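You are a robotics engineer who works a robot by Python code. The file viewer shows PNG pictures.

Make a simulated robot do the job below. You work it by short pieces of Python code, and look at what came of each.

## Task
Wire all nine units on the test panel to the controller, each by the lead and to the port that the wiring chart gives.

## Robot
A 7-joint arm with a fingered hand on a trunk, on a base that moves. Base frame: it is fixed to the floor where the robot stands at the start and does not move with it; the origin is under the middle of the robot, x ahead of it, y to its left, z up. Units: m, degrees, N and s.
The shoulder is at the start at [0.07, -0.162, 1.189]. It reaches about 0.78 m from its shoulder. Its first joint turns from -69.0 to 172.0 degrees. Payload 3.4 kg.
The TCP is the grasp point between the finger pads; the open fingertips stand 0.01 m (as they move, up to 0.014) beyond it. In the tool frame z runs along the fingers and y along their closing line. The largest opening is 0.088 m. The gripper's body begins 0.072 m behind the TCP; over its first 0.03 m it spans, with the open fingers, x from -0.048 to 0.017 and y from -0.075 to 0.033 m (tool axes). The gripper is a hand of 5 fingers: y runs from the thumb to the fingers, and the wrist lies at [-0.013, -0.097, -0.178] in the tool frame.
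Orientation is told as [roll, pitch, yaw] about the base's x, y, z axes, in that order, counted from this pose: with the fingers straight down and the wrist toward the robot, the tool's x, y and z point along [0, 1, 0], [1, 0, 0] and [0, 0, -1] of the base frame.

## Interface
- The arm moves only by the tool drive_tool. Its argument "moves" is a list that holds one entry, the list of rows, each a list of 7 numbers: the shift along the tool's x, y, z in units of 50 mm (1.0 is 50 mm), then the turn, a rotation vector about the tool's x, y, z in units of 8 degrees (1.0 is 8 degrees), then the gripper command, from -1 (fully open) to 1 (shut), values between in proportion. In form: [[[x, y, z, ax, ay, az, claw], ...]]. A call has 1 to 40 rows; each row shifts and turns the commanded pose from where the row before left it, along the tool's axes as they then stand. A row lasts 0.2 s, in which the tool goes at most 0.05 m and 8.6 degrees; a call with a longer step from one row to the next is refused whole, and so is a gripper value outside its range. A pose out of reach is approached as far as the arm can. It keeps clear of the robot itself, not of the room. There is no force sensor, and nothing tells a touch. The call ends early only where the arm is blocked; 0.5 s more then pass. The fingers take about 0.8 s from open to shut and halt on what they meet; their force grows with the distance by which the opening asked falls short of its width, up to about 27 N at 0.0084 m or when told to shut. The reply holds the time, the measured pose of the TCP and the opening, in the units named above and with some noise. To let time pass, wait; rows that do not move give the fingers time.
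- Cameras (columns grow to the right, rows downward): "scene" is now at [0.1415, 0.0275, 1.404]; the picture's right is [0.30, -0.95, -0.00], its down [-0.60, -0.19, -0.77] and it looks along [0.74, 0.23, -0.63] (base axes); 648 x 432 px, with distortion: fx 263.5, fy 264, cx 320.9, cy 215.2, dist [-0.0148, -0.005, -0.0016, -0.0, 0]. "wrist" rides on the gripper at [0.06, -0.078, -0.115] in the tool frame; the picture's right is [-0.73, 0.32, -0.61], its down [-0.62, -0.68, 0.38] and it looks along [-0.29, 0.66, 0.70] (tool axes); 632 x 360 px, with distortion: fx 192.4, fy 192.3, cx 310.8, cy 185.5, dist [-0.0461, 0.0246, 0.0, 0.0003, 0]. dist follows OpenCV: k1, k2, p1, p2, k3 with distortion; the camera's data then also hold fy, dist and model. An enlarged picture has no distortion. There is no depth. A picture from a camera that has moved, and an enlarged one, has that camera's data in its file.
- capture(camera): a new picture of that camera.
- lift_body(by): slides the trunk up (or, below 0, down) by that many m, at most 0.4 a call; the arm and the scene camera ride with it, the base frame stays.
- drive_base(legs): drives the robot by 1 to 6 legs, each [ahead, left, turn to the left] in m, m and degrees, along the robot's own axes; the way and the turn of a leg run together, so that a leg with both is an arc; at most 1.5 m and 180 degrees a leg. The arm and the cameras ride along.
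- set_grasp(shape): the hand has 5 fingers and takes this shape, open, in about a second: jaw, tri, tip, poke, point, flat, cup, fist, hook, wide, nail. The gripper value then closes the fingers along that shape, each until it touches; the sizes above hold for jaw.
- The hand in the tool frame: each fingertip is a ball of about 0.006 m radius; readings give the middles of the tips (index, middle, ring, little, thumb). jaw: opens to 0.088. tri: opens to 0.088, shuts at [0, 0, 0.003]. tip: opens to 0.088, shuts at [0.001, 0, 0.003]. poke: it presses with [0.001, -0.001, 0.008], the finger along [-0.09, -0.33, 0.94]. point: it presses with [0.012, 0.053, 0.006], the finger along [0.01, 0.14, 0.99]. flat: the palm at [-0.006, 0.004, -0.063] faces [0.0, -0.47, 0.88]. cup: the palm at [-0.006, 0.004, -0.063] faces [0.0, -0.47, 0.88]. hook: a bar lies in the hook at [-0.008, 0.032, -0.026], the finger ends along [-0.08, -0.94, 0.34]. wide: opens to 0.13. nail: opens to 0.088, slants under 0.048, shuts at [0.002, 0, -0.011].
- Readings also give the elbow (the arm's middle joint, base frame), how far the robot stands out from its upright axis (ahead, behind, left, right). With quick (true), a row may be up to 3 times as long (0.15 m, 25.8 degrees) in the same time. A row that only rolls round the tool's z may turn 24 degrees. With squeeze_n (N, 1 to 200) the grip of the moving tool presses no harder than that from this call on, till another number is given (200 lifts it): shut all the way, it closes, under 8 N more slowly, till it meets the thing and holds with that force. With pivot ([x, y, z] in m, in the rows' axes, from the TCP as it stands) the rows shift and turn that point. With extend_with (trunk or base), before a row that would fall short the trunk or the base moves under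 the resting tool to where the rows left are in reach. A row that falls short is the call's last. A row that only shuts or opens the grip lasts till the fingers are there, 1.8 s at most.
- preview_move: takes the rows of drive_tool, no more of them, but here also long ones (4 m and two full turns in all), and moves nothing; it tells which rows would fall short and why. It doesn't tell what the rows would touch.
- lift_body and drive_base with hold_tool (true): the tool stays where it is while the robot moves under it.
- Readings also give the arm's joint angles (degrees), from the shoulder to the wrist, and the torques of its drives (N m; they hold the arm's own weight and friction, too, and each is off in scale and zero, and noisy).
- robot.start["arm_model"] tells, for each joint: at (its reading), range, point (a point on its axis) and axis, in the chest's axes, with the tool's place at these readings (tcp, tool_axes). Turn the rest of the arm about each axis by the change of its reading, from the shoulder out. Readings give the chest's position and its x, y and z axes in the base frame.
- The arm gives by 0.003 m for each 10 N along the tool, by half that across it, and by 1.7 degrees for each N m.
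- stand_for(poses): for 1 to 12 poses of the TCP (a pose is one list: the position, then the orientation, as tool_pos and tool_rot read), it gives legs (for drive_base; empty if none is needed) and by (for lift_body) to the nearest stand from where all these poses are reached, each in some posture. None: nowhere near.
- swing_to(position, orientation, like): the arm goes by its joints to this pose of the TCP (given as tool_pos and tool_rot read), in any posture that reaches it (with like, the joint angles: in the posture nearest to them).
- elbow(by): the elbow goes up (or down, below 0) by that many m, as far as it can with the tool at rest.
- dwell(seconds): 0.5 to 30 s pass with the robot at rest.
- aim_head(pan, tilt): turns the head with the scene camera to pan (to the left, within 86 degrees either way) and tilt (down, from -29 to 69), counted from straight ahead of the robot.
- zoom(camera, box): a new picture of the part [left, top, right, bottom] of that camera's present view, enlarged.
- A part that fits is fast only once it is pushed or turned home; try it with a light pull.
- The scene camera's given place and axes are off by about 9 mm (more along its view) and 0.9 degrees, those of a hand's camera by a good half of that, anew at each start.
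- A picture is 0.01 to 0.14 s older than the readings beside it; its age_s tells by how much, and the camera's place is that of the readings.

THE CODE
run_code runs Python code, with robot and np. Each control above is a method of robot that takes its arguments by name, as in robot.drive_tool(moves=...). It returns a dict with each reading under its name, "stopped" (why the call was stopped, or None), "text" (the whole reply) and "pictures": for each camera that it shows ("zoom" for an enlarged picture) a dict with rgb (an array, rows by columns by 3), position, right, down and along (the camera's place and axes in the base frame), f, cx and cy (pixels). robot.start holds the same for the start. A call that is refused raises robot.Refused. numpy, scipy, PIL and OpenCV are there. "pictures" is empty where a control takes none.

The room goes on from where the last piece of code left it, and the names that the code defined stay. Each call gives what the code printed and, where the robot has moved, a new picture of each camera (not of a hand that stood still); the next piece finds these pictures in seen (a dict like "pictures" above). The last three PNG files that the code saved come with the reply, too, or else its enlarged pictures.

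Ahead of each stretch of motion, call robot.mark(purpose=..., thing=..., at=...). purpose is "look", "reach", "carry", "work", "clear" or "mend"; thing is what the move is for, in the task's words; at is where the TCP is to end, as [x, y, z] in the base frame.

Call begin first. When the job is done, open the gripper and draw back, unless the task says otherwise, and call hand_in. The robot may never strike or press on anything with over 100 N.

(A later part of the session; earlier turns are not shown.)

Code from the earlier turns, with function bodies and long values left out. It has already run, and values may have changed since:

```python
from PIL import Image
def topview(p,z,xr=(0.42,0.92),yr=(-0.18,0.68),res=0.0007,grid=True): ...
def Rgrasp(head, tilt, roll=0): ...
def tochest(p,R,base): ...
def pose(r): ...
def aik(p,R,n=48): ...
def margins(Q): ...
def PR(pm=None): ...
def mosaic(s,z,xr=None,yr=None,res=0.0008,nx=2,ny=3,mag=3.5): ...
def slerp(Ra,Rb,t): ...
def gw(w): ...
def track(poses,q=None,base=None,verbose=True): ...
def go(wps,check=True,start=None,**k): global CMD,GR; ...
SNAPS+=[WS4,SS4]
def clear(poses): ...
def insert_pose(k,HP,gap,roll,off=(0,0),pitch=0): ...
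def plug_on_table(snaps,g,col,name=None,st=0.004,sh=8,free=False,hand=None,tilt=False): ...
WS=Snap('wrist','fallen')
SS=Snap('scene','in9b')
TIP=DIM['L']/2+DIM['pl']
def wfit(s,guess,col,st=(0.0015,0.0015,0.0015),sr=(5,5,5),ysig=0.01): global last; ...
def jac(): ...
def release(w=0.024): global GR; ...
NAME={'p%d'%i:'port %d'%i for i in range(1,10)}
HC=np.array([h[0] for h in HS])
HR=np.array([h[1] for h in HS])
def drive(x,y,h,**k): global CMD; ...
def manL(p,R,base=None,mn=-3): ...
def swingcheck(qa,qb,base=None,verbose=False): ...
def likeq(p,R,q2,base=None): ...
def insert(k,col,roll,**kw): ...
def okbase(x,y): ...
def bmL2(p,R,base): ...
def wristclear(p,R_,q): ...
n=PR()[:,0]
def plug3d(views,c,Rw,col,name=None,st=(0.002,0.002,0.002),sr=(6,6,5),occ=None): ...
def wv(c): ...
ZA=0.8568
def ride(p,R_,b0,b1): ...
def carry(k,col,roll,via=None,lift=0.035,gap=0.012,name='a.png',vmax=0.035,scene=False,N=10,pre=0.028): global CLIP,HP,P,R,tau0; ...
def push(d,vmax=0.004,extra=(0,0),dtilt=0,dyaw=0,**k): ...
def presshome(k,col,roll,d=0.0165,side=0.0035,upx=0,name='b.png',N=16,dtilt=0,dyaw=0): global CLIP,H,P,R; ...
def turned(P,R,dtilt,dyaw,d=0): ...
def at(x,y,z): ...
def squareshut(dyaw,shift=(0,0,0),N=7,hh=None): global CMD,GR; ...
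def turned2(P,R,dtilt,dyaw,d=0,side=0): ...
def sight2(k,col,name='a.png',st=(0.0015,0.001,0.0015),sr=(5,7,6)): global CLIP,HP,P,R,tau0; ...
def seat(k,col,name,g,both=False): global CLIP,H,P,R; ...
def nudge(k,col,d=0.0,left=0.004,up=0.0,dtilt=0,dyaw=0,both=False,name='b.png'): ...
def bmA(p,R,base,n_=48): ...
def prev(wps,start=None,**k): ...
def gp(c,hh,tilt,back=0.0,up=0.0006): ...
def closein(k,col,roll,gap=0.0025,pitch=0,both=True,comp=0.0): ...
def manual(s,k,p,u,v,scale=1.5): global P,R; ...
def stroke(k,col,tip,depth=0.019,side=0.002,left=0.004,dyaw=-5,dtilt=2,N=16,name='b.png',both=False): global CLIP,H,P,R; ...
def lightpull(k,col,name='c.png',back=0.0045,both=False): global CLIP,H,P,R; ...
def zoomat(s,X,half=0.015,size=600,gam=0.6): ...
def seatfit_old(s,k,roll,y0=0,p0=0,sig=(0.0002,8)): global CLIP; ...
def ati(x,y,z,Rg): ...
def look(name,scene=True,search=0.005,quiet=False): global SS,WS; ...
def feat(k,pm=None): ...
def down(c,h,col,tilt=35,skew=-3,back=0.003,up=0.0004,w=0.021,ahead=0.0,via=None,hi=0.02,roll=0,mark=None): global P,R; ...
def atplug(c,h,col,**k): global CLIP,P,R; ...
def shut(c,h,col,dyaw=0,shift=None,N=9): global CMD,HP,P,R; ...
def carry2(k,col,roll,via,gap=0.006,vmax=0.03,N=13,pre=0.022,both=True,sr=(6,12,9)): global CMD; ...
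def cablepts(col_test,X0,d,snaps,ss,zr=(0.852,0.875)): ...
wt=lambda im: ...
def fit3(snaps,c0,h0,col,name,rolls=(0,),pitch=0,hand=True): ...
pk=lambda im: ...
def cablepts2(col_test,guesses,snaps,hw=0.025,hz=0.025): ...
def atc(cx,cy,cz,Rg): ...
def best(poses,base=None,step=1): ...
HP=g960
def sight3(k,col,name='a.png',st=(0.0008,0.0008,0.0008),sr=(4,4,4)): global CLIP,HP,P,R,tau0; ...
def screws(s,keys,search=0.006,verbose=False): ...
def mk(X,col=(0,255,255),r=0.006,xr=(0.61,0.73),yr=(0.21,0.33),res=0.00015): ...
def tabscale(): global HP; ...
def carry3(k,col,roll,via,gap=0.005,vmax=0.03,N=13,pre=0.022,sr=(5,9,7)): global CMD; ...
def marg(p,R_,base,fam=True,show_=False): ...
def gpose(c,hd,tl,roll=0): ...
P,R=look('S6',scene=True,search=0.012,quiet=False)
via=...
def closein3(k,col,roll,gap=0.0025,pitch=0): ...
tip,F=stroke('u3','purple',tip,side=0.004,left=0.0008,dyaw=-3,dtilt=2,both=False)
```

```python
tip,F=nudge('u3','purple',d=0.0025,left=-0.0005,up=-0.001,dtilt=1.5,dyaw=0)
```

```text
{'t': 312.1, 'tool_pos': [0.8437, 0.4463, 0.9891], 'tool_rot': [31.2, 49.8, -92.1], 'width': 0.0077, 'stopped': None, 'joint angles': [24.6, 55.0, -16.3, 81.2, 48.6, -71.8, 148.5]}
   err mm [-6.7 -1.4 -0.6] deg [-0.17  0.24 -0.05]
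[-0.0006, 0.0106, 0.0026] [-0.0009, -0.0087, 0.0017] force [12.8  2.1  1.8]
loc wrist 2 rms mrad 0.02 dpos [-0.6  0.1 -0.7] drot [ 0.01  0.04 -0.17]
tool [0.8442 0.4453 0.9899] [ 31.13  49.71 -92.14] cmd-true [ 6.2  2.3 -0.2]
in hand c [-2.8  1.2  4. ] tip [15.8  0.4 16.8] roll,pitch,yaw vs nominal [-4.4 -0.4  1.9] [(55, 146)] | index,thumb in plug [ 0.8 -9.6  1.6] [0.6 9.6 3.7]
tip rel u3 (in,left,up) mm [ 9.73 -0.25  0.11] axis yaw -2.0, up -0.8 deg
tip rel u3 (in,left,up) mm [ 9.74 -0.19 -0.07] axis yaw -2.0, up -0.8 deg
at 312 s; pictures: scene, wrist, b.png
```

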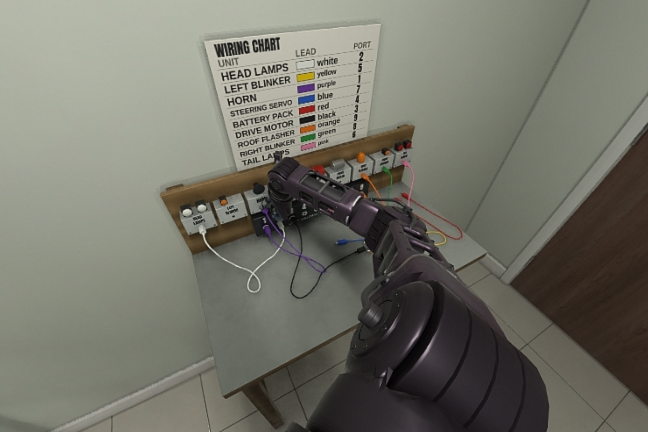

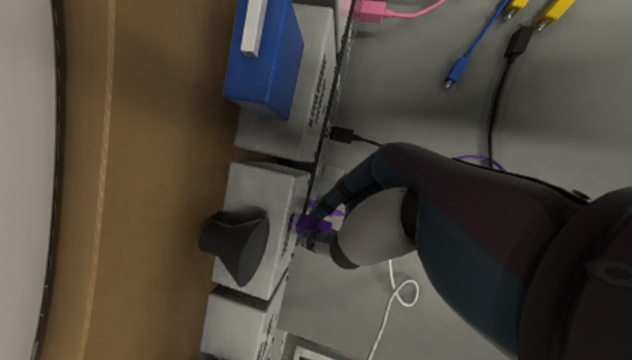

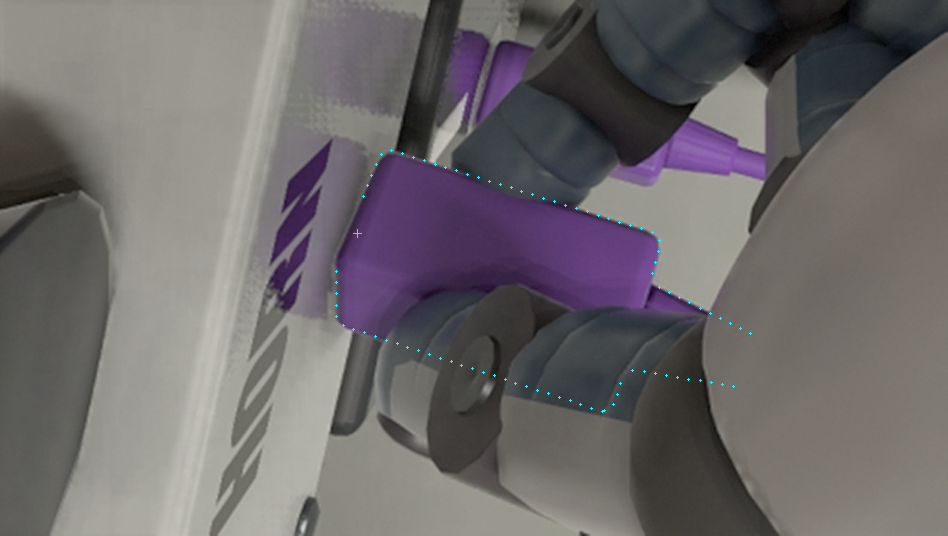

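```python
F=lightpull('u3','purple',back=0.0065,both=False)
```

```text
{'t': 313.2, 'tool_pos': [0.8412, 0.4465, 0.9882], 'tool_rot': [32.0, 49.8, -91.4], 'width': 0.0077, 'stopped': None, 'joint angles': [21.9, 56.1, -15.2, 84.4, 48.5, -71.4, 150.3]}
   err mm [ 3.4  2.6 -1.7] deg [-0.19 -0.28  0.04]
pull force [-4.  -1.7  2. ] [0.0011, 0.0086, 0.0027] [0.0027, -0.0093, 0.0021]
loc wrist 1 rms mrad 0.01 dpos [ 0.7 -0.2  0.2] drot [-0.01 -0.04  0.01]
tool [0.84   0.446  0.9906] [ 32.11  49.88 -91.28] cmd-true [-2.2 -2.1 -0.7]
in hand c [0.4 0.3 5.6] tip [18.7  1.2 18.9] roll,pitch,yaw vs nominal [ 1.2  0.9 -2.2] [(50, 147)] | index,thumb in plug [-0.8 -8.2  3. ] [-0.6  9.7  4. ]
tip rel u3 (in,left,up) mm [9.09 0.13 0.29] axis yaw -3.5, up -4.2 deg
tip rel u3 (in,left,up) mm [ 9.15  0.35 -0.33] axis yaw -3.5, up -4.2 deg
at 313 s; pictures: scene, wrist, c.png
```

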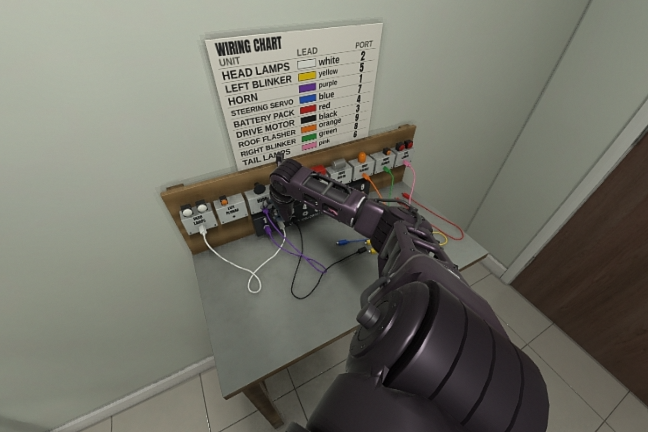

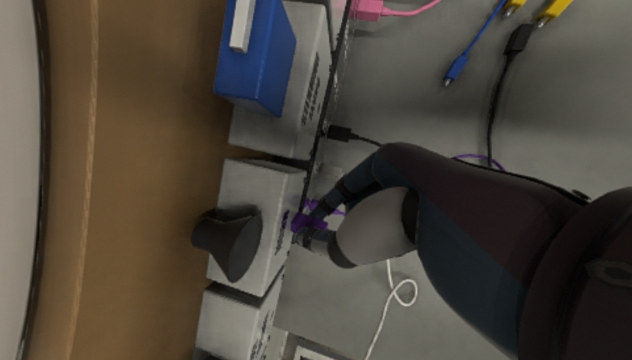

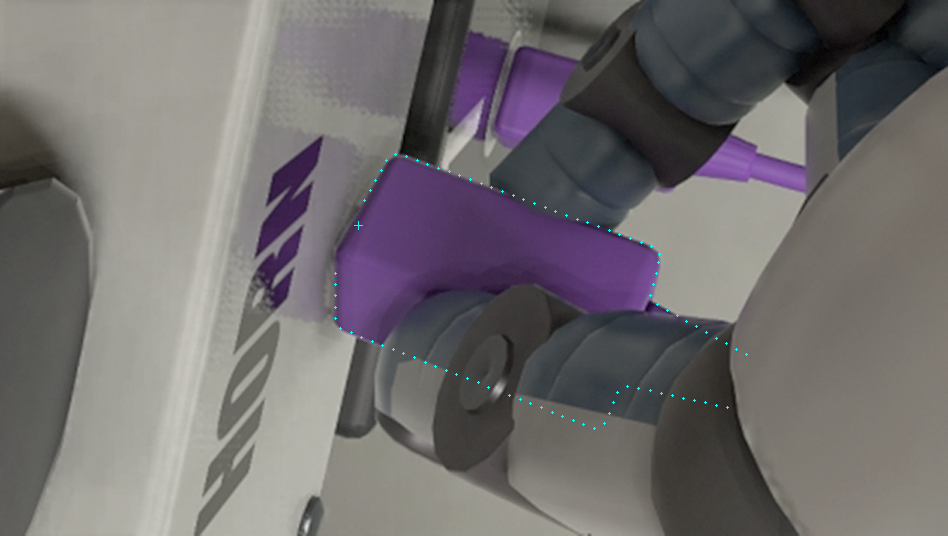

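```python
Sx=[s for s in SNAPS if s.cam=='scene' and s.name=='S6'][-1]
Image.fromarray(mosaic(WS,ZA,(0.60,0.88),(0.08,0.42),res=0.0004)).save('a.png')
Image.fromarray(topview(Sx.pic(),ZA,(0.48,0.9),(-0.2,0.5),0.0007)).save('b.png')
```

```text
at 313 s; pictures: a.png, b.png
```

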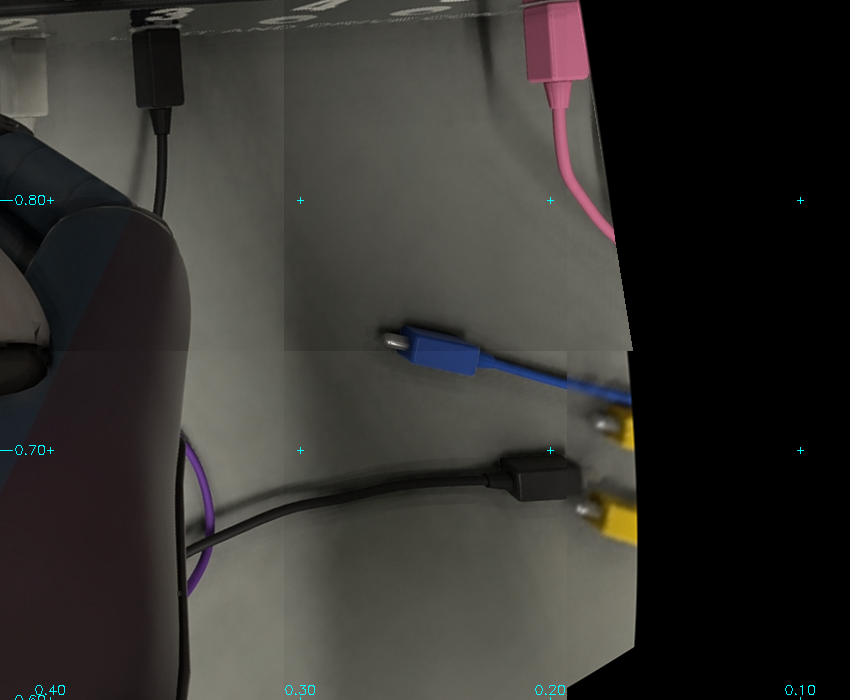

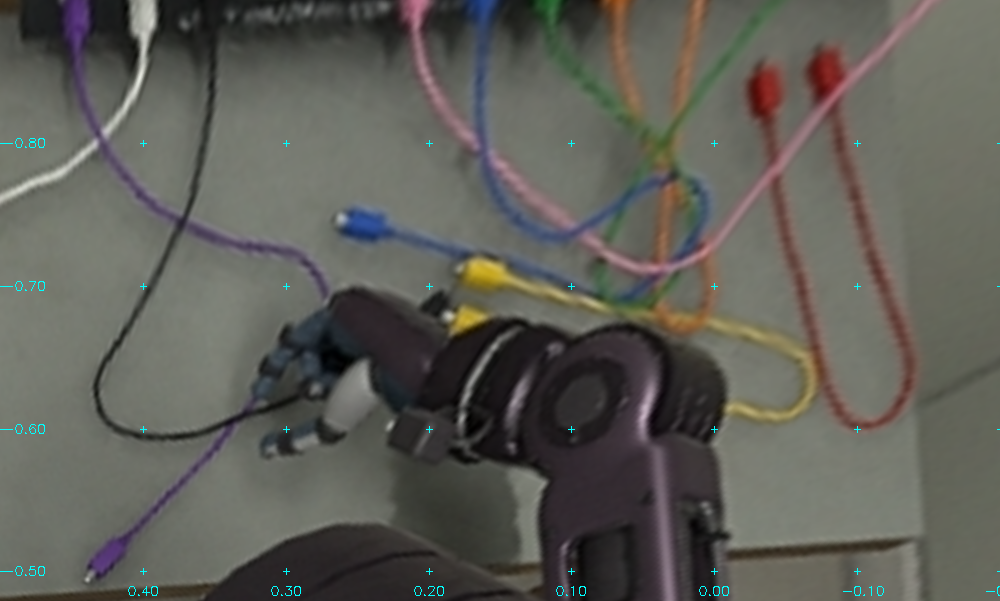

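```python
S6=(0.1474,0.5367,31.8,1.30); S1=(0.23,0.44,25,1.30)
def marg2(p,R_,base):
    Q,EL=aik(*tochest(p,R_,base),n=90)
    if not len(Q): return -99
    m=margins(Q); return round(np.where(Q[:,5]<0,m,m-100).max())
for bs in [S6,S1,(0.23,0.44,0,1.3),(0.23,0.55,10,1.3),(0.23,0.3,10,1.3),(0.2,0.4,32,1.3)]:
    print(bs)
    for pt in [(0.69,0.205),(0.60,0.0),(0.72,-0.07),(0.836,-0.035)]:
        print('  ',pt,[(hd,marg2(*gpose(pt,hd,30),bs)) for hd in (-110,-90,-70,-45,-20,10,40,70)])
print(marg(*gpose((0.69,0.205),-90,30),S6))
```

```text
(0.1474, 0.5367, 31.8, 1.3)
   (0.69, 0.205) [(-110, -99), (-90, -99), (-70, 16), (-45, 29), (-20, 26), (10, 28), (40, 40), (70, 53)]
   (0.6, 0.0) [(-110, -99), (-90, -99), (-70, 24), (-45, 38), (-20, 40), (10, 49), (40, 39), (70, -99)]
   (0.72, -0.07) [(-110, -99), (-90, -99), (-70, -99), (-45, -99), (-20, -99), (10, -99), (40, -99), (70, -99)]
   (0.836, -0.035) [(-110, -99), (-90, -99), (-70, -99), (-45, -99), (-20, -99), (10, -99), (40, -99), (70, -99)]
(0.23, 0.44, 25, 1.3)
   (0.69, 0.205) [(-110, 2), (-90, 5), (-70, 13), (-45, 9), (-20, 7), (10, 17), (40, 31), (70, 37)]
   (0.6, 0.0) [(-110, 9), (-90, 25), (-70, 30), (-45, 26), (-20, 24), (10, 31), (40, 34), (70, 26)]
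   (0.72, -0.07) [(-110, -99), (-90, -99), (-70, -99), (-45, 41), (-20, 40), (10, 40), (40, 54), (70, -99)]
   (0.836, -0.035) [(-110, -99), (-90, -99), (-70, -99), (-45, -99), (-20, 37), (10, 48), (40, 27), (70, -99)]
(0.23, 0.44, 0, 1.3)
   (0.69, 0.205) [(-110, -99), (-90, -6), (-70, -1), (-45, 2), (-20, 5), (10, 17), (40, 27), (70, 46)]
   (0.6, 0.0) [(-110, -3), (-90, 16), (-70, 14), (-45, 11), (-20, 17), (10, 27), (40, 42), (70, 44)]
   (0.72, -0.07) [(-110, -99), (-90, -99), (-70, -99), (-45, 27), (-20, 29), (10, 39), (40, 55), (70, -99)]
   (0.836, -0.035) [(-110, -99), (-90, -99), (-70, -99), (-45, -99), (-20, -99), (10, 30), (40, -99), (70, -99)]
(0.23, 0.55, 10, 1.3)
   (0.69, 0.205) [(-110, -99), (-90, 2), (-70, 14), (-45, 8), (-20, 13), (10, 23), (40, 43), (70, 53)]
   (0.6, 0.0) [(-110, -99), (-90, 16), (-70, 35), (-45, 31), (-20, 31), (10, 41), (40, 54), (70, 21)]
   (0.72, -0.07) [(-110, -99), (-90, -99), (-70, -99), (-45, -99), (-20, 31), (10, 29), (40, -99), (70, -99)]
   (0.836, -0.035) [(-110, -99), (-90, -99), (-70, -99), (-45, -99), (-20, -99), (10, -99), (40, -99), (70, -99)]
(0.23, 0.3, 10, 1.3)
   (0.69, 0.205) [(-110, -99), (-90, -8), (-70, -3), (-45, 1), (-20, 0), (10, 8), (40, 21), (70, 33)]
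   (0.6, 0.0) [(-110, 4), (-90, 8), (-70, 5), (-45, 2), (-20, 8), (10, 21), (40, 28), (70, 34)]
   (0.72, -0.07) [(-110, -99), (-90, -99), (-70, 17), (-45, 13), (-20, 17), (10, 25), (40, 49), (70, 57)]
   (0.836, -0.035) [(-110, -99), (-90, -99), (-70, -99), (-45, -99), (-20, 21), (10, 29), (40, 51), (70, 46)]
(0.2, 0.4, 32, 1.3)
   (0.69, 0.205) [(-110, -3), (-90, 2), (-70, 16), (-45, 12), (-20, 9), (10, 16), (40, 29), (70, 37)]
   (0.6, 0.0) [(-110, 7), (-90, 22), (-70, 30), (-45, 27), (-20, 24), (10, 29), (40, 31), (70, 27)]
   (0.72, -0.07) [(-110, -99), (-90, -99), (-70, -99), (-45, 38), (-20, 41), (10, 37), (40, 52), (70, -99)]
   (0.836, -0.035) [(-110, -99), (-90, -99), (-70, -99), (-45, -99), (-20, 33), (10, 48), (40, 32), (70, -99)]
(-99, None)
at 313 s; pictures: none, as the robot has not moved
```

```python
def leave(thing,w=0.022):
    global P,R
    P1=P-0.03*R[:,2]-0.015*n+[0,0,0.004]
    robot.mark(purpose='clear',thing=thing,at=list(map(float,P1)))
    release(w); P,R=pose(last); return P1
Pg,Rg=gpose((0.671,0.165),64,30)
P1=P-0.03*R[:,2]-0.015*n+[0,0,0.004]
wp=[(P1,R,gw(0.022)),(np.array([0.76,0.37,1.03]),Rgrasp(15,33,38),gw(0.022)),(np.array([0.675,0.22,0.97]),Rgrasp(48,31,10),gw(0.022)),(Pg+[0,0,0.035],Rg,gw(0.022))]
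poses=prev(wp,vmax=0.045,wmax=8); clear(poses); o=track(poses,verbose=False); print([round(x[0]) if x else None for x in o])
leave('purple plug in HORN')
robot.mark(purpose='reach',thing='yellow lead',at=list(map(float,Pg)))
go(wp,start=(P,R),vmax=0.045,wmax=8)
P,R=look('yellow hover',scene=True,quiet=True)
c,h=plug_on_table([WS,SS],(0.672,0.168,70),'yellow','a.png',free=True,tilt=True,hand=(P,R,last['fingertips']))
Image.fromarray(mosaic(SS,ZA,(0.55,0.88),(0.0,0.5),res=0.0005)).save('b.png')
```

```text
13 every row is in reach

clear of panel 40.8 mm (part 0, row 0), of table 41.0 mm
[12, 15, 19, 20, 18, 17, 17, 18, 22, 24, 29, 32, 35]
{'t': 314.5, 'tool_pos': [0.8389, 0.4445, 0.9894], 'tool_rot': [31.6, 49.9, -91.9], 'width': 0.0233, 'stopped': None, 'joint angles': [21.6, 56.3, -15.0, 84.6, 48.8, -71.6, 150.5]}
{'t': 318.5, 'tool_pos': [0.6694, 0.1624, 0.8942], 'tool_rot': [30.2, -0.2, -26.0], 'width': 0.0234, 'stopped': None, 'joint angles': [-46.2, 44.5, 40.1, 79.2, 84.7, -27.1, 14.0]}
   err mm [-0.9 -1.1 -0.5] deg [ 0.09 -0.27  0.  ]
tool [0.6689 0.1635 0.8952] [ 30.    -0.07 -26.01] cmd-true [ 1.4  0.  -0.5]
plug [0.6714 0.1699 0.8571] [-1.8  1.2 72.5] [(94, 179), (132, 176)]
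at 319 s; pictures: scene, wrist, a.png, b.png
```

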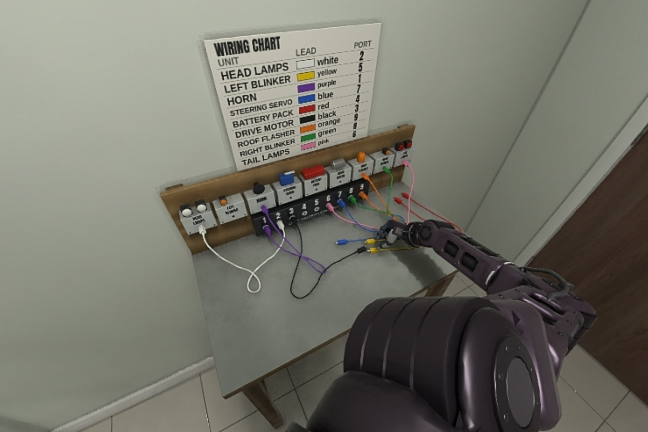

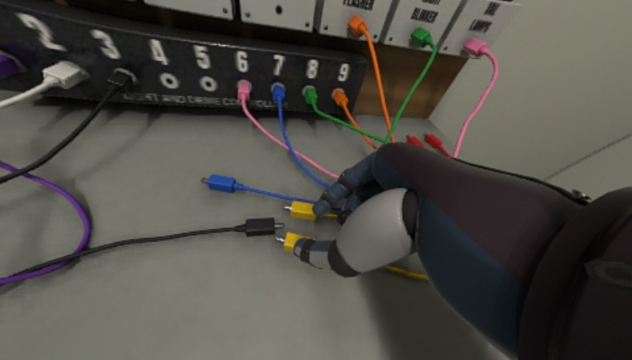

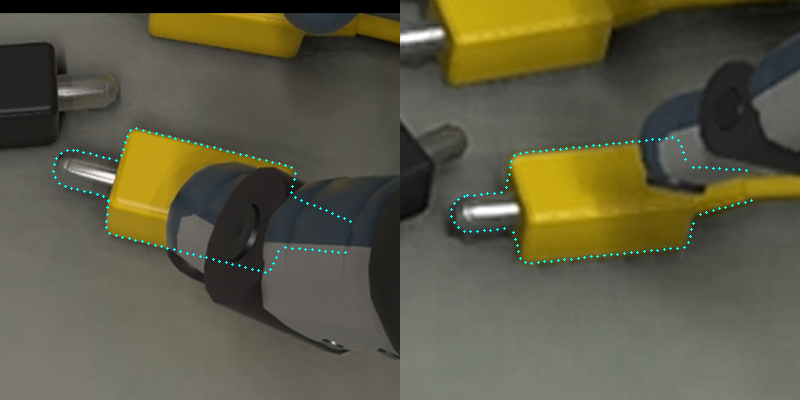

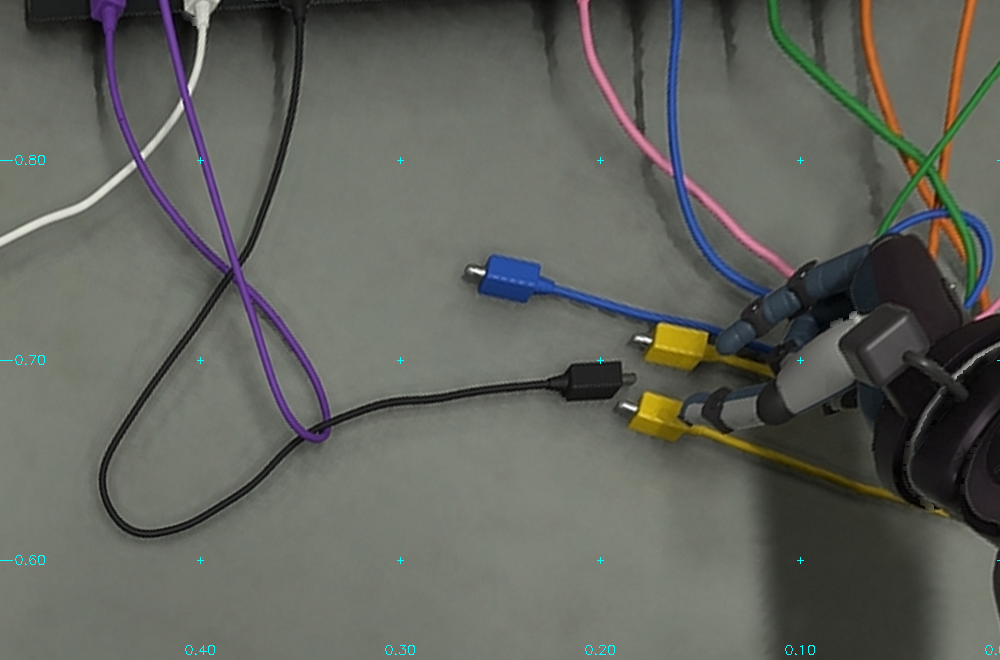

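```python
c,h,f=down(c,h,'yellow',tilt=30,skew=-4,back=0.003,up=0.0004,hi=0.015)
```

```text
clear of panel 181.4 mm (part 0, row 0), of table 6.4 mm
{'t': 319.4, 'tool_pos': [0.6716, 0.1648, 0.8606], 'tool_rot': [30.5, -0.2, -21.6], 'width': 0.0215, 'stopped': None, 'joint angles': [-36.3, 42.6, 37.6, 68.0, 95.3, -31.7, -7.6]}
   err mm [ 1.8 -0.7  0.5] deg [ 0.39 -0.37 -0.08]
tool [0.6704 0.1657 0.8601] [ 30.62  -0.19 -21.49] cmd-true [-0.6 -0.2  0. ]
plug [0.6711 0.1702 0.8568] [ 0.  0. 73.] [(107, 181)]
index,thumb [[ -3.9 -16.5   1.3]
 [ -2.7  15.6   1.9]] skew -4.4
at 319 s; pictures: scene, wrist, a.png, b.png
```

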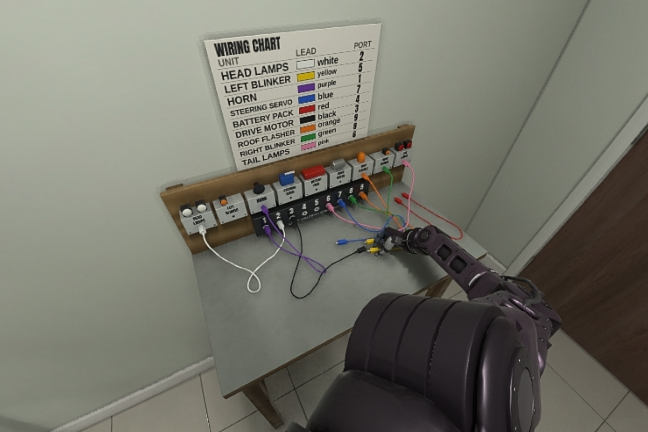

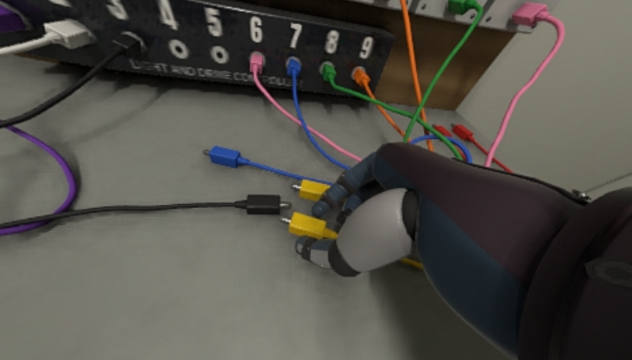

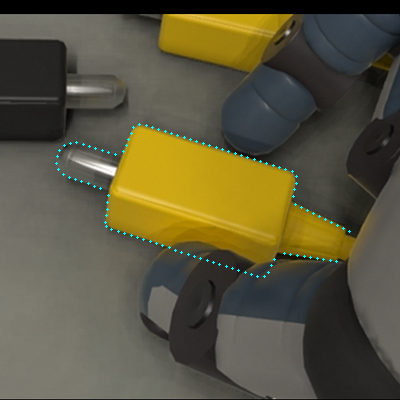

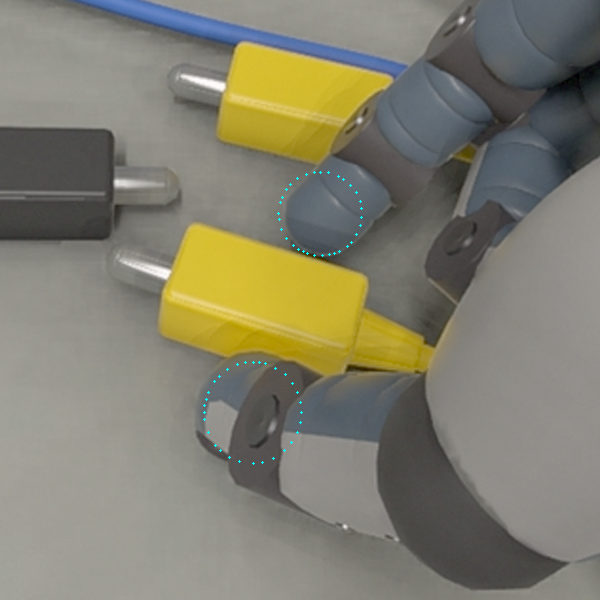

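```python
shut(c,h,'yellow',shift=(0,0.0003,-0.0003)); tabscale()
via=[(P+[0.0,0.006,0.027],Rgrasp(64,30,0),1),(np.array([0.69,0.255,0.91]),Rgrasp(42,30,8),1),(np.array([0.76,0.285,0.915]),Rgrasp(16,30,16),1)]
Pi,Ri=insert_pose('p5',HP,0.005,20)
poses=prev(via+[(Pi-0.022*n+[0,0,0.003],slerp(via[-1][1],Ri,0.9),1),(Pi,Ri,1),(Pi+0.016*n,Ri,1)],vmax=0.03,wmax=7.5); clear(poses); o=track(poses,verbose=False); print([round(x[0]) if x else None for x in o])
```

```text
{'t': 320.2, 'tool_pos': [0.6706, 0.1645, 0.8602], 'tool_rot': [30.5, -0.2, -21.6], 'width': 0.0106, 'stopped': None, 'joint angles': [-36.5, 42.6, 37.7, 68.0, 95.4, -31.8, -7.6]}
[0.0, 0.0098, 0.0038] [0.0009, -0.0139, 0.0034]
tool [0.6692 0.1648 0.8614] [ 30.35  -0.06 -21.42] cmd-true [ 0.4  0.7 -1.5]
in hand c [ 2.4 -1.6  5.7] tip [21.5 -3.3 17.7] roll,pitch,yaw vs nominal [-4.  -3.   4.2] [(89, 178)] | index,thumb in plug [ -3.9 -11.2  -0.3] [-1.6 12.3  2. ]
plug at [0.6695 0.17   0.8576]
scale 1.0063250247574043 [ 2.  -1.1  6.5]
13 every row is in reach

clear of panel 1.9 mm (part 5, row 12), of table 23.3 mm
[30, 30, 31, 31, 27, 24, 23, 17, 13, 12, 12, 14, 16]
at 320 s; pictures: scene, wrist, a.png
```

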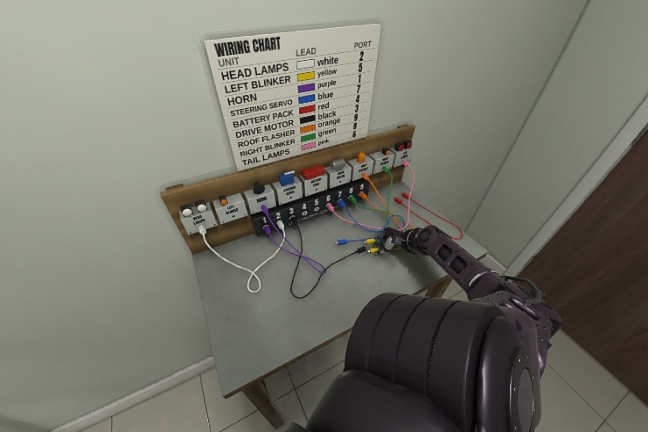

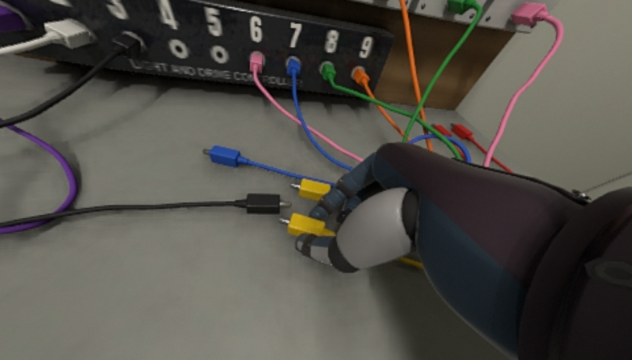

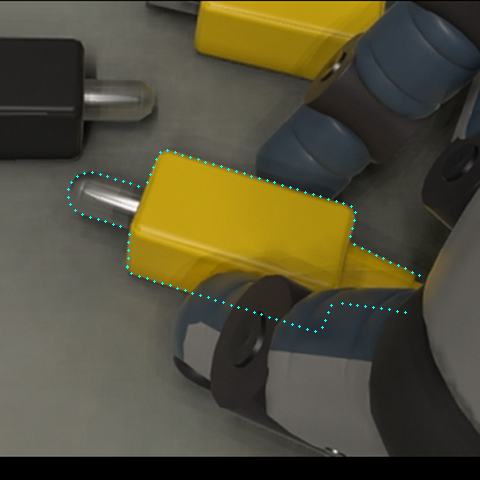

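```python
for r in (15,20,28,35):
    Pi,Ri=insert_pose('p5',HP,-0.011,r); print(r,end=' '); clear([(Pi,Ri)])
tip=carry3('p5','yellow',24,via)
```

```text
15 clear of panel 1.9 mm (part 5, row 0), of table 45.3 mm
20 clear of panel 1.9 mm (part 5, row 0), of table 43.1 mm
28 clear of panel 1.9 mm (part 5, row 0), of table 39.6 mm
35 clear of panel 1.9 mm (part 5, row 0), of table 36.6 mm
clear of panel 17.9 mm (part 5, row 12), of table 21.3 mm
{'t': 324.0, 'tool_pos': [0.8369, 0.2714, 0.9033], 'tool_rot': [30.1, 23.8, -90.7], 'width': 0.008, 'stopped': None, 'joint angles': [17.0, 35.3, 25.2, 65.2, 6.3, -72.9, 105.4]}
   err mm [ 1.2 -1.1 -3. ] deg [-0.13  0.    0.23]
[0.0015, 0.0089, 0.0043] [0.0025, -0.012, 0.0029]
loc wrist 3 rms mrad 0.01 dpos [-0.3 -0.5 -0.5] drot [-0.02 -0.04  0.02]
loc scene 4 rms mrad 0.10 dpos [ 0.4 -0.1 -0.2] drot [-0.02 -0.01 -0.01]
tool [0.8366 0.2721 0.9044] [ 30.04  23.78 -90.8 ] cmd-true [-0.9  0.4  1.9]
in hand c [ 3.5 -0.6  6.1] tip [23.5  1.5 16.7] roll,pitch,yaw vs nominal [ 6.2 -7.  -5.4] [(87, 182), (36, 132)] | index,thumb in plug [-1.8 -9.6  1.6] [-3.5 11.3  1.3]
tip rel p5 (in,left,up) mm [-3.41 -5.44 -1.2 ] axis yaw -10.2, up -0.2 deg
at 324 s; pictures: scene, wrist, a.png
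```

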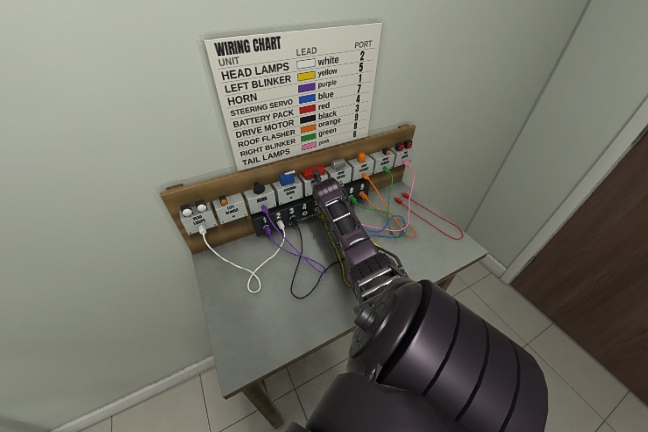

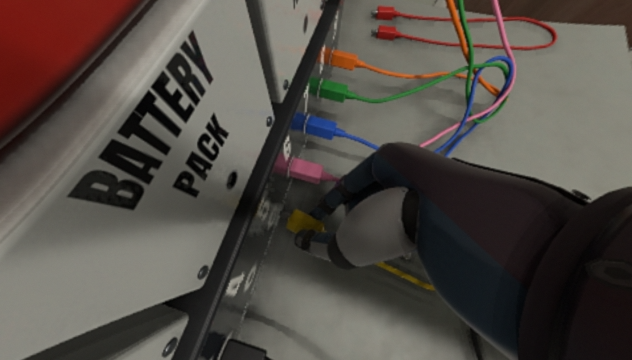

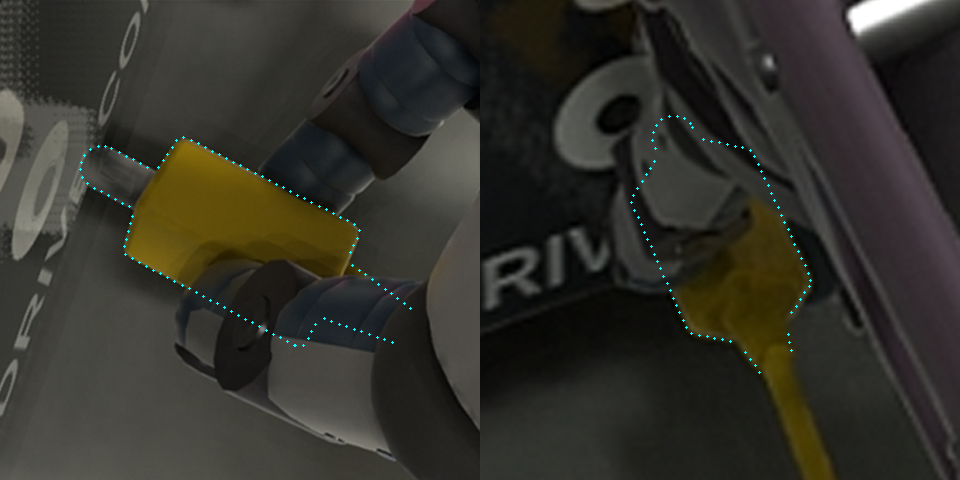

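```python
tip=closein3('p5','yellow',22)
```

```text
clear of panel 7.2 mm (part 5, row 0), of table 41.6 mm
{'t': 325.4, 'tool_pos': [0.8383, 0.2738, 0.9046], 'tool_rot': [29.9, 22.0, -80.9], 'width': 0.0092, 'stopped': None, 'joint angles': [15.1, 37.2, 24.5, 65.1, 11.8, -69.5, 95.5]}
   err mm [ 0.9  1.2 -1. ] deg [ 0.07  0.18 -0.29]
[0.0009, 0.0087, 0.0029] [0.0025, -0.0121, 0.0035]
loc wrist 3 rms mrad 0.01 dpos [ 0.2 -0.4 -0.4] drot [ 0.05 -0.04 -0.01]
loc scene 3 rms mrad 0.10 dpos [ 0.2 -0.  -0.1] drot [-0.01 -0.01 -0.02]
tool [0.8377 0.273  0.9052] [ 29.94  21.97 -80.88] cmd-true [-0.3 -0.5  0.4]
in hand c [ 2.3 -1.6  5.3] tip [22.5 -3.1 15.5] roll,pitch,yaw vs nominal [ 1.5 -8.   3.8] [(89, 179), (56, 149)] | index,thumb in plug [ -3.  -10.1   1.8] [ 0.  10.6  1.3]
tip rel p5 (in,left,up) mm [-4.    4.18  1.66] axis yaw 7.8, up 4.1 deg
at 326 s; pictures: scene, wrist, a.png
```

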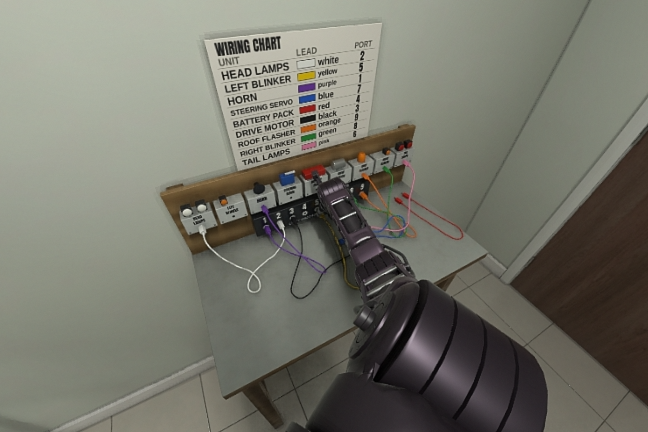

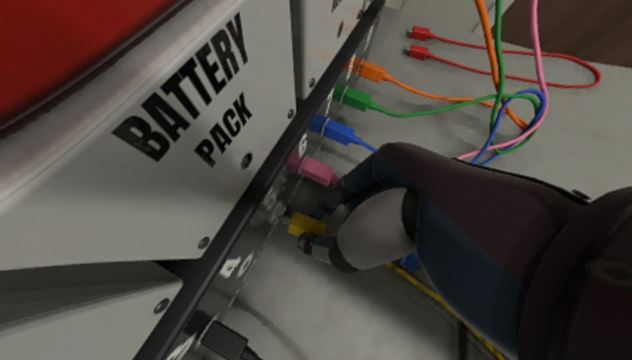

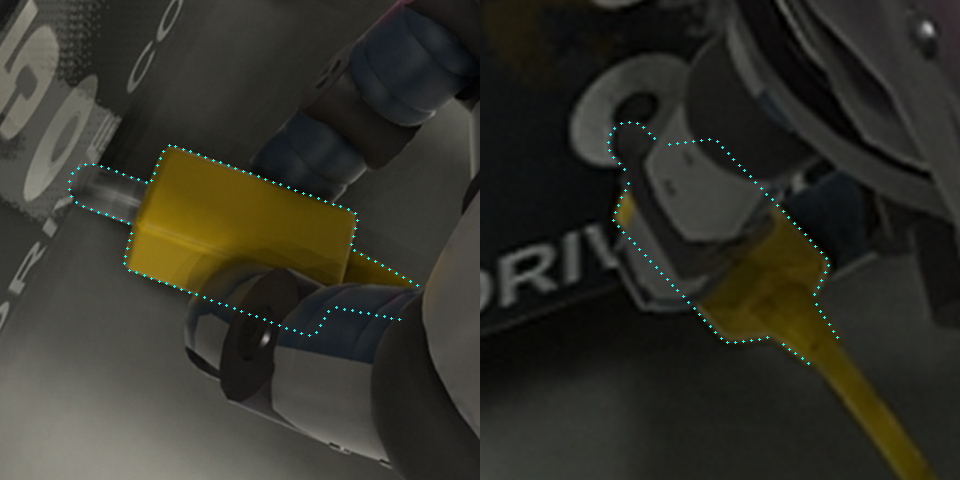

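```python
print(HC,HR)
def aimtip(k,col,gap=0.0015,dyaw=0,dtilt=0,off=(0,0)):
    Pn,Rn=turned2(P,R,dtilt,dyaw); t=Pn+Rn@(HP[0]+HP[1][:,0]*TIP)
    Pn=Pn+(feat(k)+PR()@np.array([-gap,*off])-t)
    clear([(Pn+(gap+0.0098+0.004)*n,Rn)])
    go([(Pn,Rn,1)],start=(P,R),vmax=0.005,wmax=3)
    return sight3(k,col)
tip=aimtip('p5','yellow',0.0018,dyaw=-2.5)
```

```text
[[ 0.004  0.022 -0.026]
 [ 0.008  0.025 -0.06 ]
 [-0.038  0.026 -0.03 ]
 [-0.038  0.024 -0.07 ]
 [ 0.003 -0.06  -0.09 ]
 [ 0.066 -0.092 -0.13 ]
 [-0.013 -0.097 -0.178]
 [-0.023  0.026 -0.02 ]
 [-0.002 -0.027 -0.037]] [0.008 0.011 0.01  0.011 0.016 0.021 0.045 0.007 0.011]
clear of panel -1.2 mm (part 5, row 0), of table 40.8 mm
{'t': 326.2, 'tool_pos': [0.8403, 0.2711, 0.9043], 'tool_rot': [29.1, 21.8, -83.3], 'width': 0.0105, 'stopped': None, 'joint angles': [16.8, 37.3, 24.0, 63.2, 10.3, -70.0, 97.1]}
   err mm [0.4 1.  0.3] deg [-0.22 -0.18  0.21]
[0.0009, 0.0087, 0.0029] [-0.0007, -0.012, 0.0017]
loc wrist 3 rms mrad 0.01 dpos [-0.8 -0.4  0.4] drot [0.04 0.03 0.03]
loc scene 3 rms mrad 0.08 dpos [ 0.1 -0.1 -0. ] drot [-0.02 -0.01 -0.02]
tool [0.8402 0.2705 0.9041] [ 29.13  21.91 -83.15] cmd-true [-0.3 -0.4 -0.2]
in hand c [ 2.5 -1.4  5.5] tip [22.5 -2.5 16. ] roll,pitch,yaw vs nominal [ 1.9 -7.5  2.7] [(89, 180), (46, 146)] | index,thumb in plug [-3.1 -9.9  2. ] [-4.1 10.8  1.5]
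tip rel p5 (in,left,up) mm [-1.25  0.19 -0.28] axis yaw 5.0, up 2.5 deg
at 326 s; pictures: scene, wrist, a.png
```

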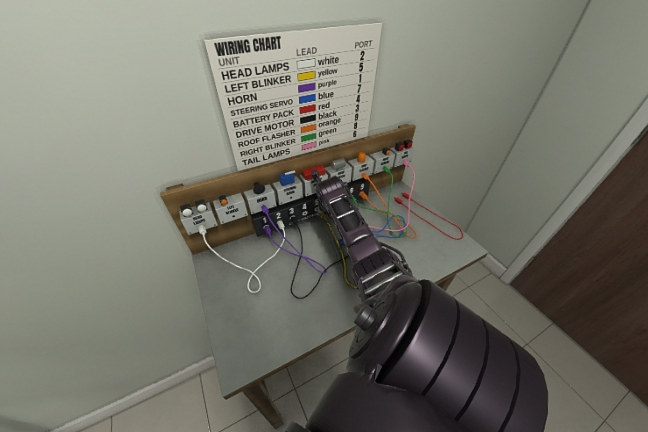

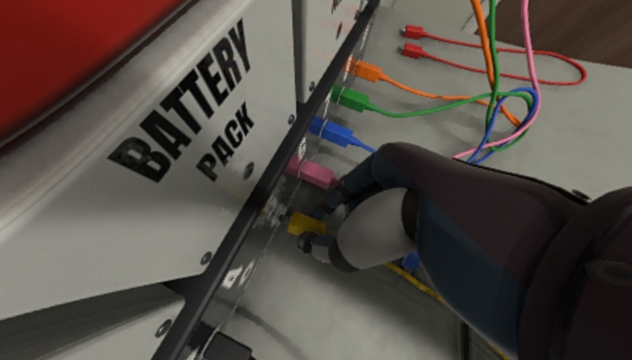

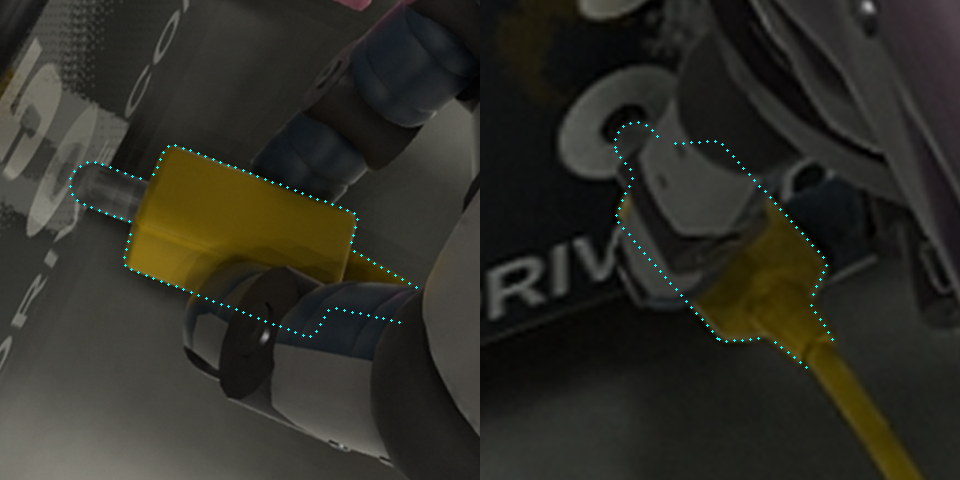

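```python
tip,F=stroke('p5','yellow',tip,side=0.0015,left=0.003,dyaw=-1,dtilt=4,both=True)
```

```text
clear of panel 9.3 mm (part 5, row 0), of table 38.4 mm
{'t': 328.2, 'tool_pos': [0.8549, 0.2753, 0.9053], 'tool_rot': [31.9, 21.6, -84.7], 'width': 0.0089, 'stopped': None, 'joint angles': [20.0, 36.4, 22.9, 59.8, 6.8, -66.9, 100.4]}
   err mm [-4.6 -2.6 -0.5] deg [-0.33  0.55  0.19]
[0.0009, 0.0087, 0.0029] [-0.001, -0.0106, 0.0022] force [11.8  3.5  0.8]
loc wrist 3 rms mrad 0.02 dpos [-0.4  0.2 -0.3] drot [-0.04 -0.06 -0.  ]
loc scene 3 rms mrad 0.09 dpos [ 0.1 -0.1 -0. ] drot [-0.02 -0.01 -0.03]
tool [0.8541 0.2747 0.9063] [ 32.03  21.66 -84.74] cmd-true [ 5.3  3.2 -0.5]
in hand c [-1.3  0.1  4.2] tip [18.1  0.4 15.8] roll,pitch,yaw vs nominal [-1.3 -3.9 -0.8] [(55, 145)] | index,thumb in plug [ 1.3 -8.6  2. ] [-0.9 10.6  2.1]
in hand c [-1.2  0.   4.1] tip [18.   0.6 16. ] roll,pitch,yaw vs nominal [ 0.3 -3.2 -1.4] [(51, 146), (47, 117)] | index,thumb in plug [ 1.4 -8.6  2.2] [-1.1 10.6  1.7]
tip rel p5 (in,left,up) mm [ 9.46  0.07 -0.22] axis yaw 0.1, up -0.3 deg
tip rel p5 (in,left,up) mm [ 9.45  0.1  -0.06] axis yaw 0.1, up -0.3 deg
at 328 s; pictures: scene, wrist, b.png
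```

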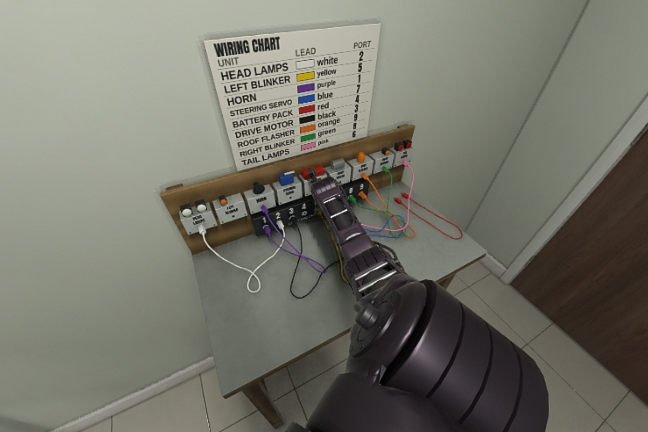

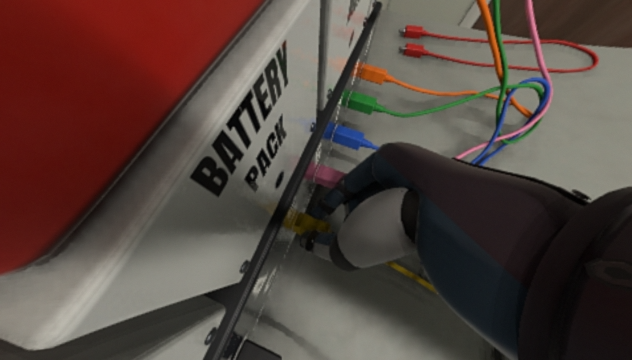

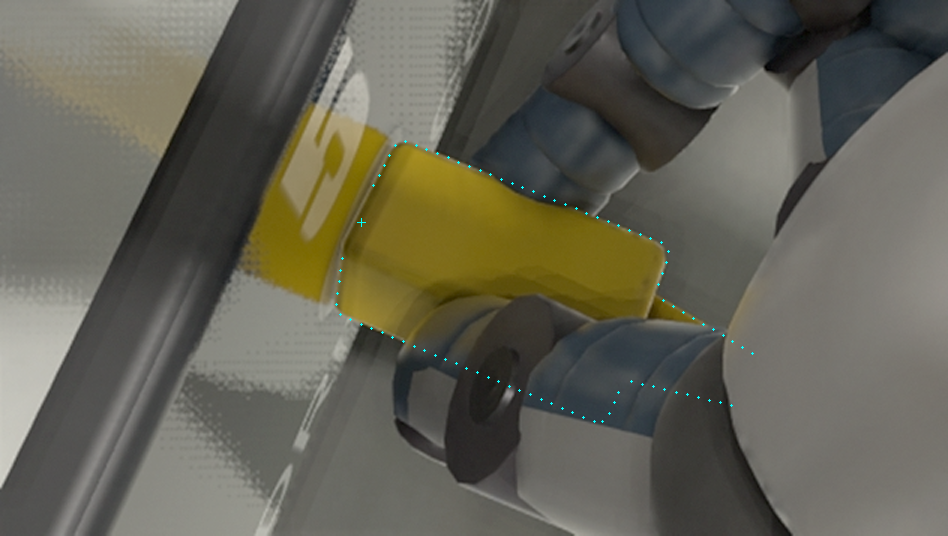

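```python
F=lightpull('p5','yellow',back=0.0065,both=False)
```

```text
{'t': 329.3, 'tool_pos': [0.8513, 0.274, 0.9058], 'tool_rot': [32.5, 21.7, -84.4], 'width': 0.009, 'stopped': None, 'joint angles': [17.3, 36.0, 24.3, 63.6, 7.5, -67.8, 100.6]}
   err mm [ 3.6  0.8 -0.5] deg [-0.18  0.    0.27]
pull force [-3.7 -0.5  1.3] [0.0009, 0.0087, 0.0029] [0.0029, -0.0109, 0.0019]
loc wrist 2 rms mrad 0.01 dpos [ 1.   0.4 -0.2] drot [ 0.01 -0.02  0.07]
tool [0.8502 0.2749 0.9065] [ 32.45  21.69 -84.29] cmd-true [-2.5 -1.6 -0.1]
in hand c [ 2.  -0.3  5.5] tip [21.2  1.3 17.4] roll,pitch,yaw vs nominal [ 1.6 -3.4 -3.9] [(55, 146)] | index,thumb in plug [-1.7 -9.1  1.9] [-1.8 10.6  3.3]
tip rel p5 (in,left,up) mm [ 9.04 -0.05  0.4 ] axis yaw -1.9, up -0.7 deg
tip rel p5 (in,left,up) mm [ 9.08 -0.12 -0.13] axis yaw -1.9, up -0.7 deg
at 329 s; pictures: scene, wrist, c.png
```

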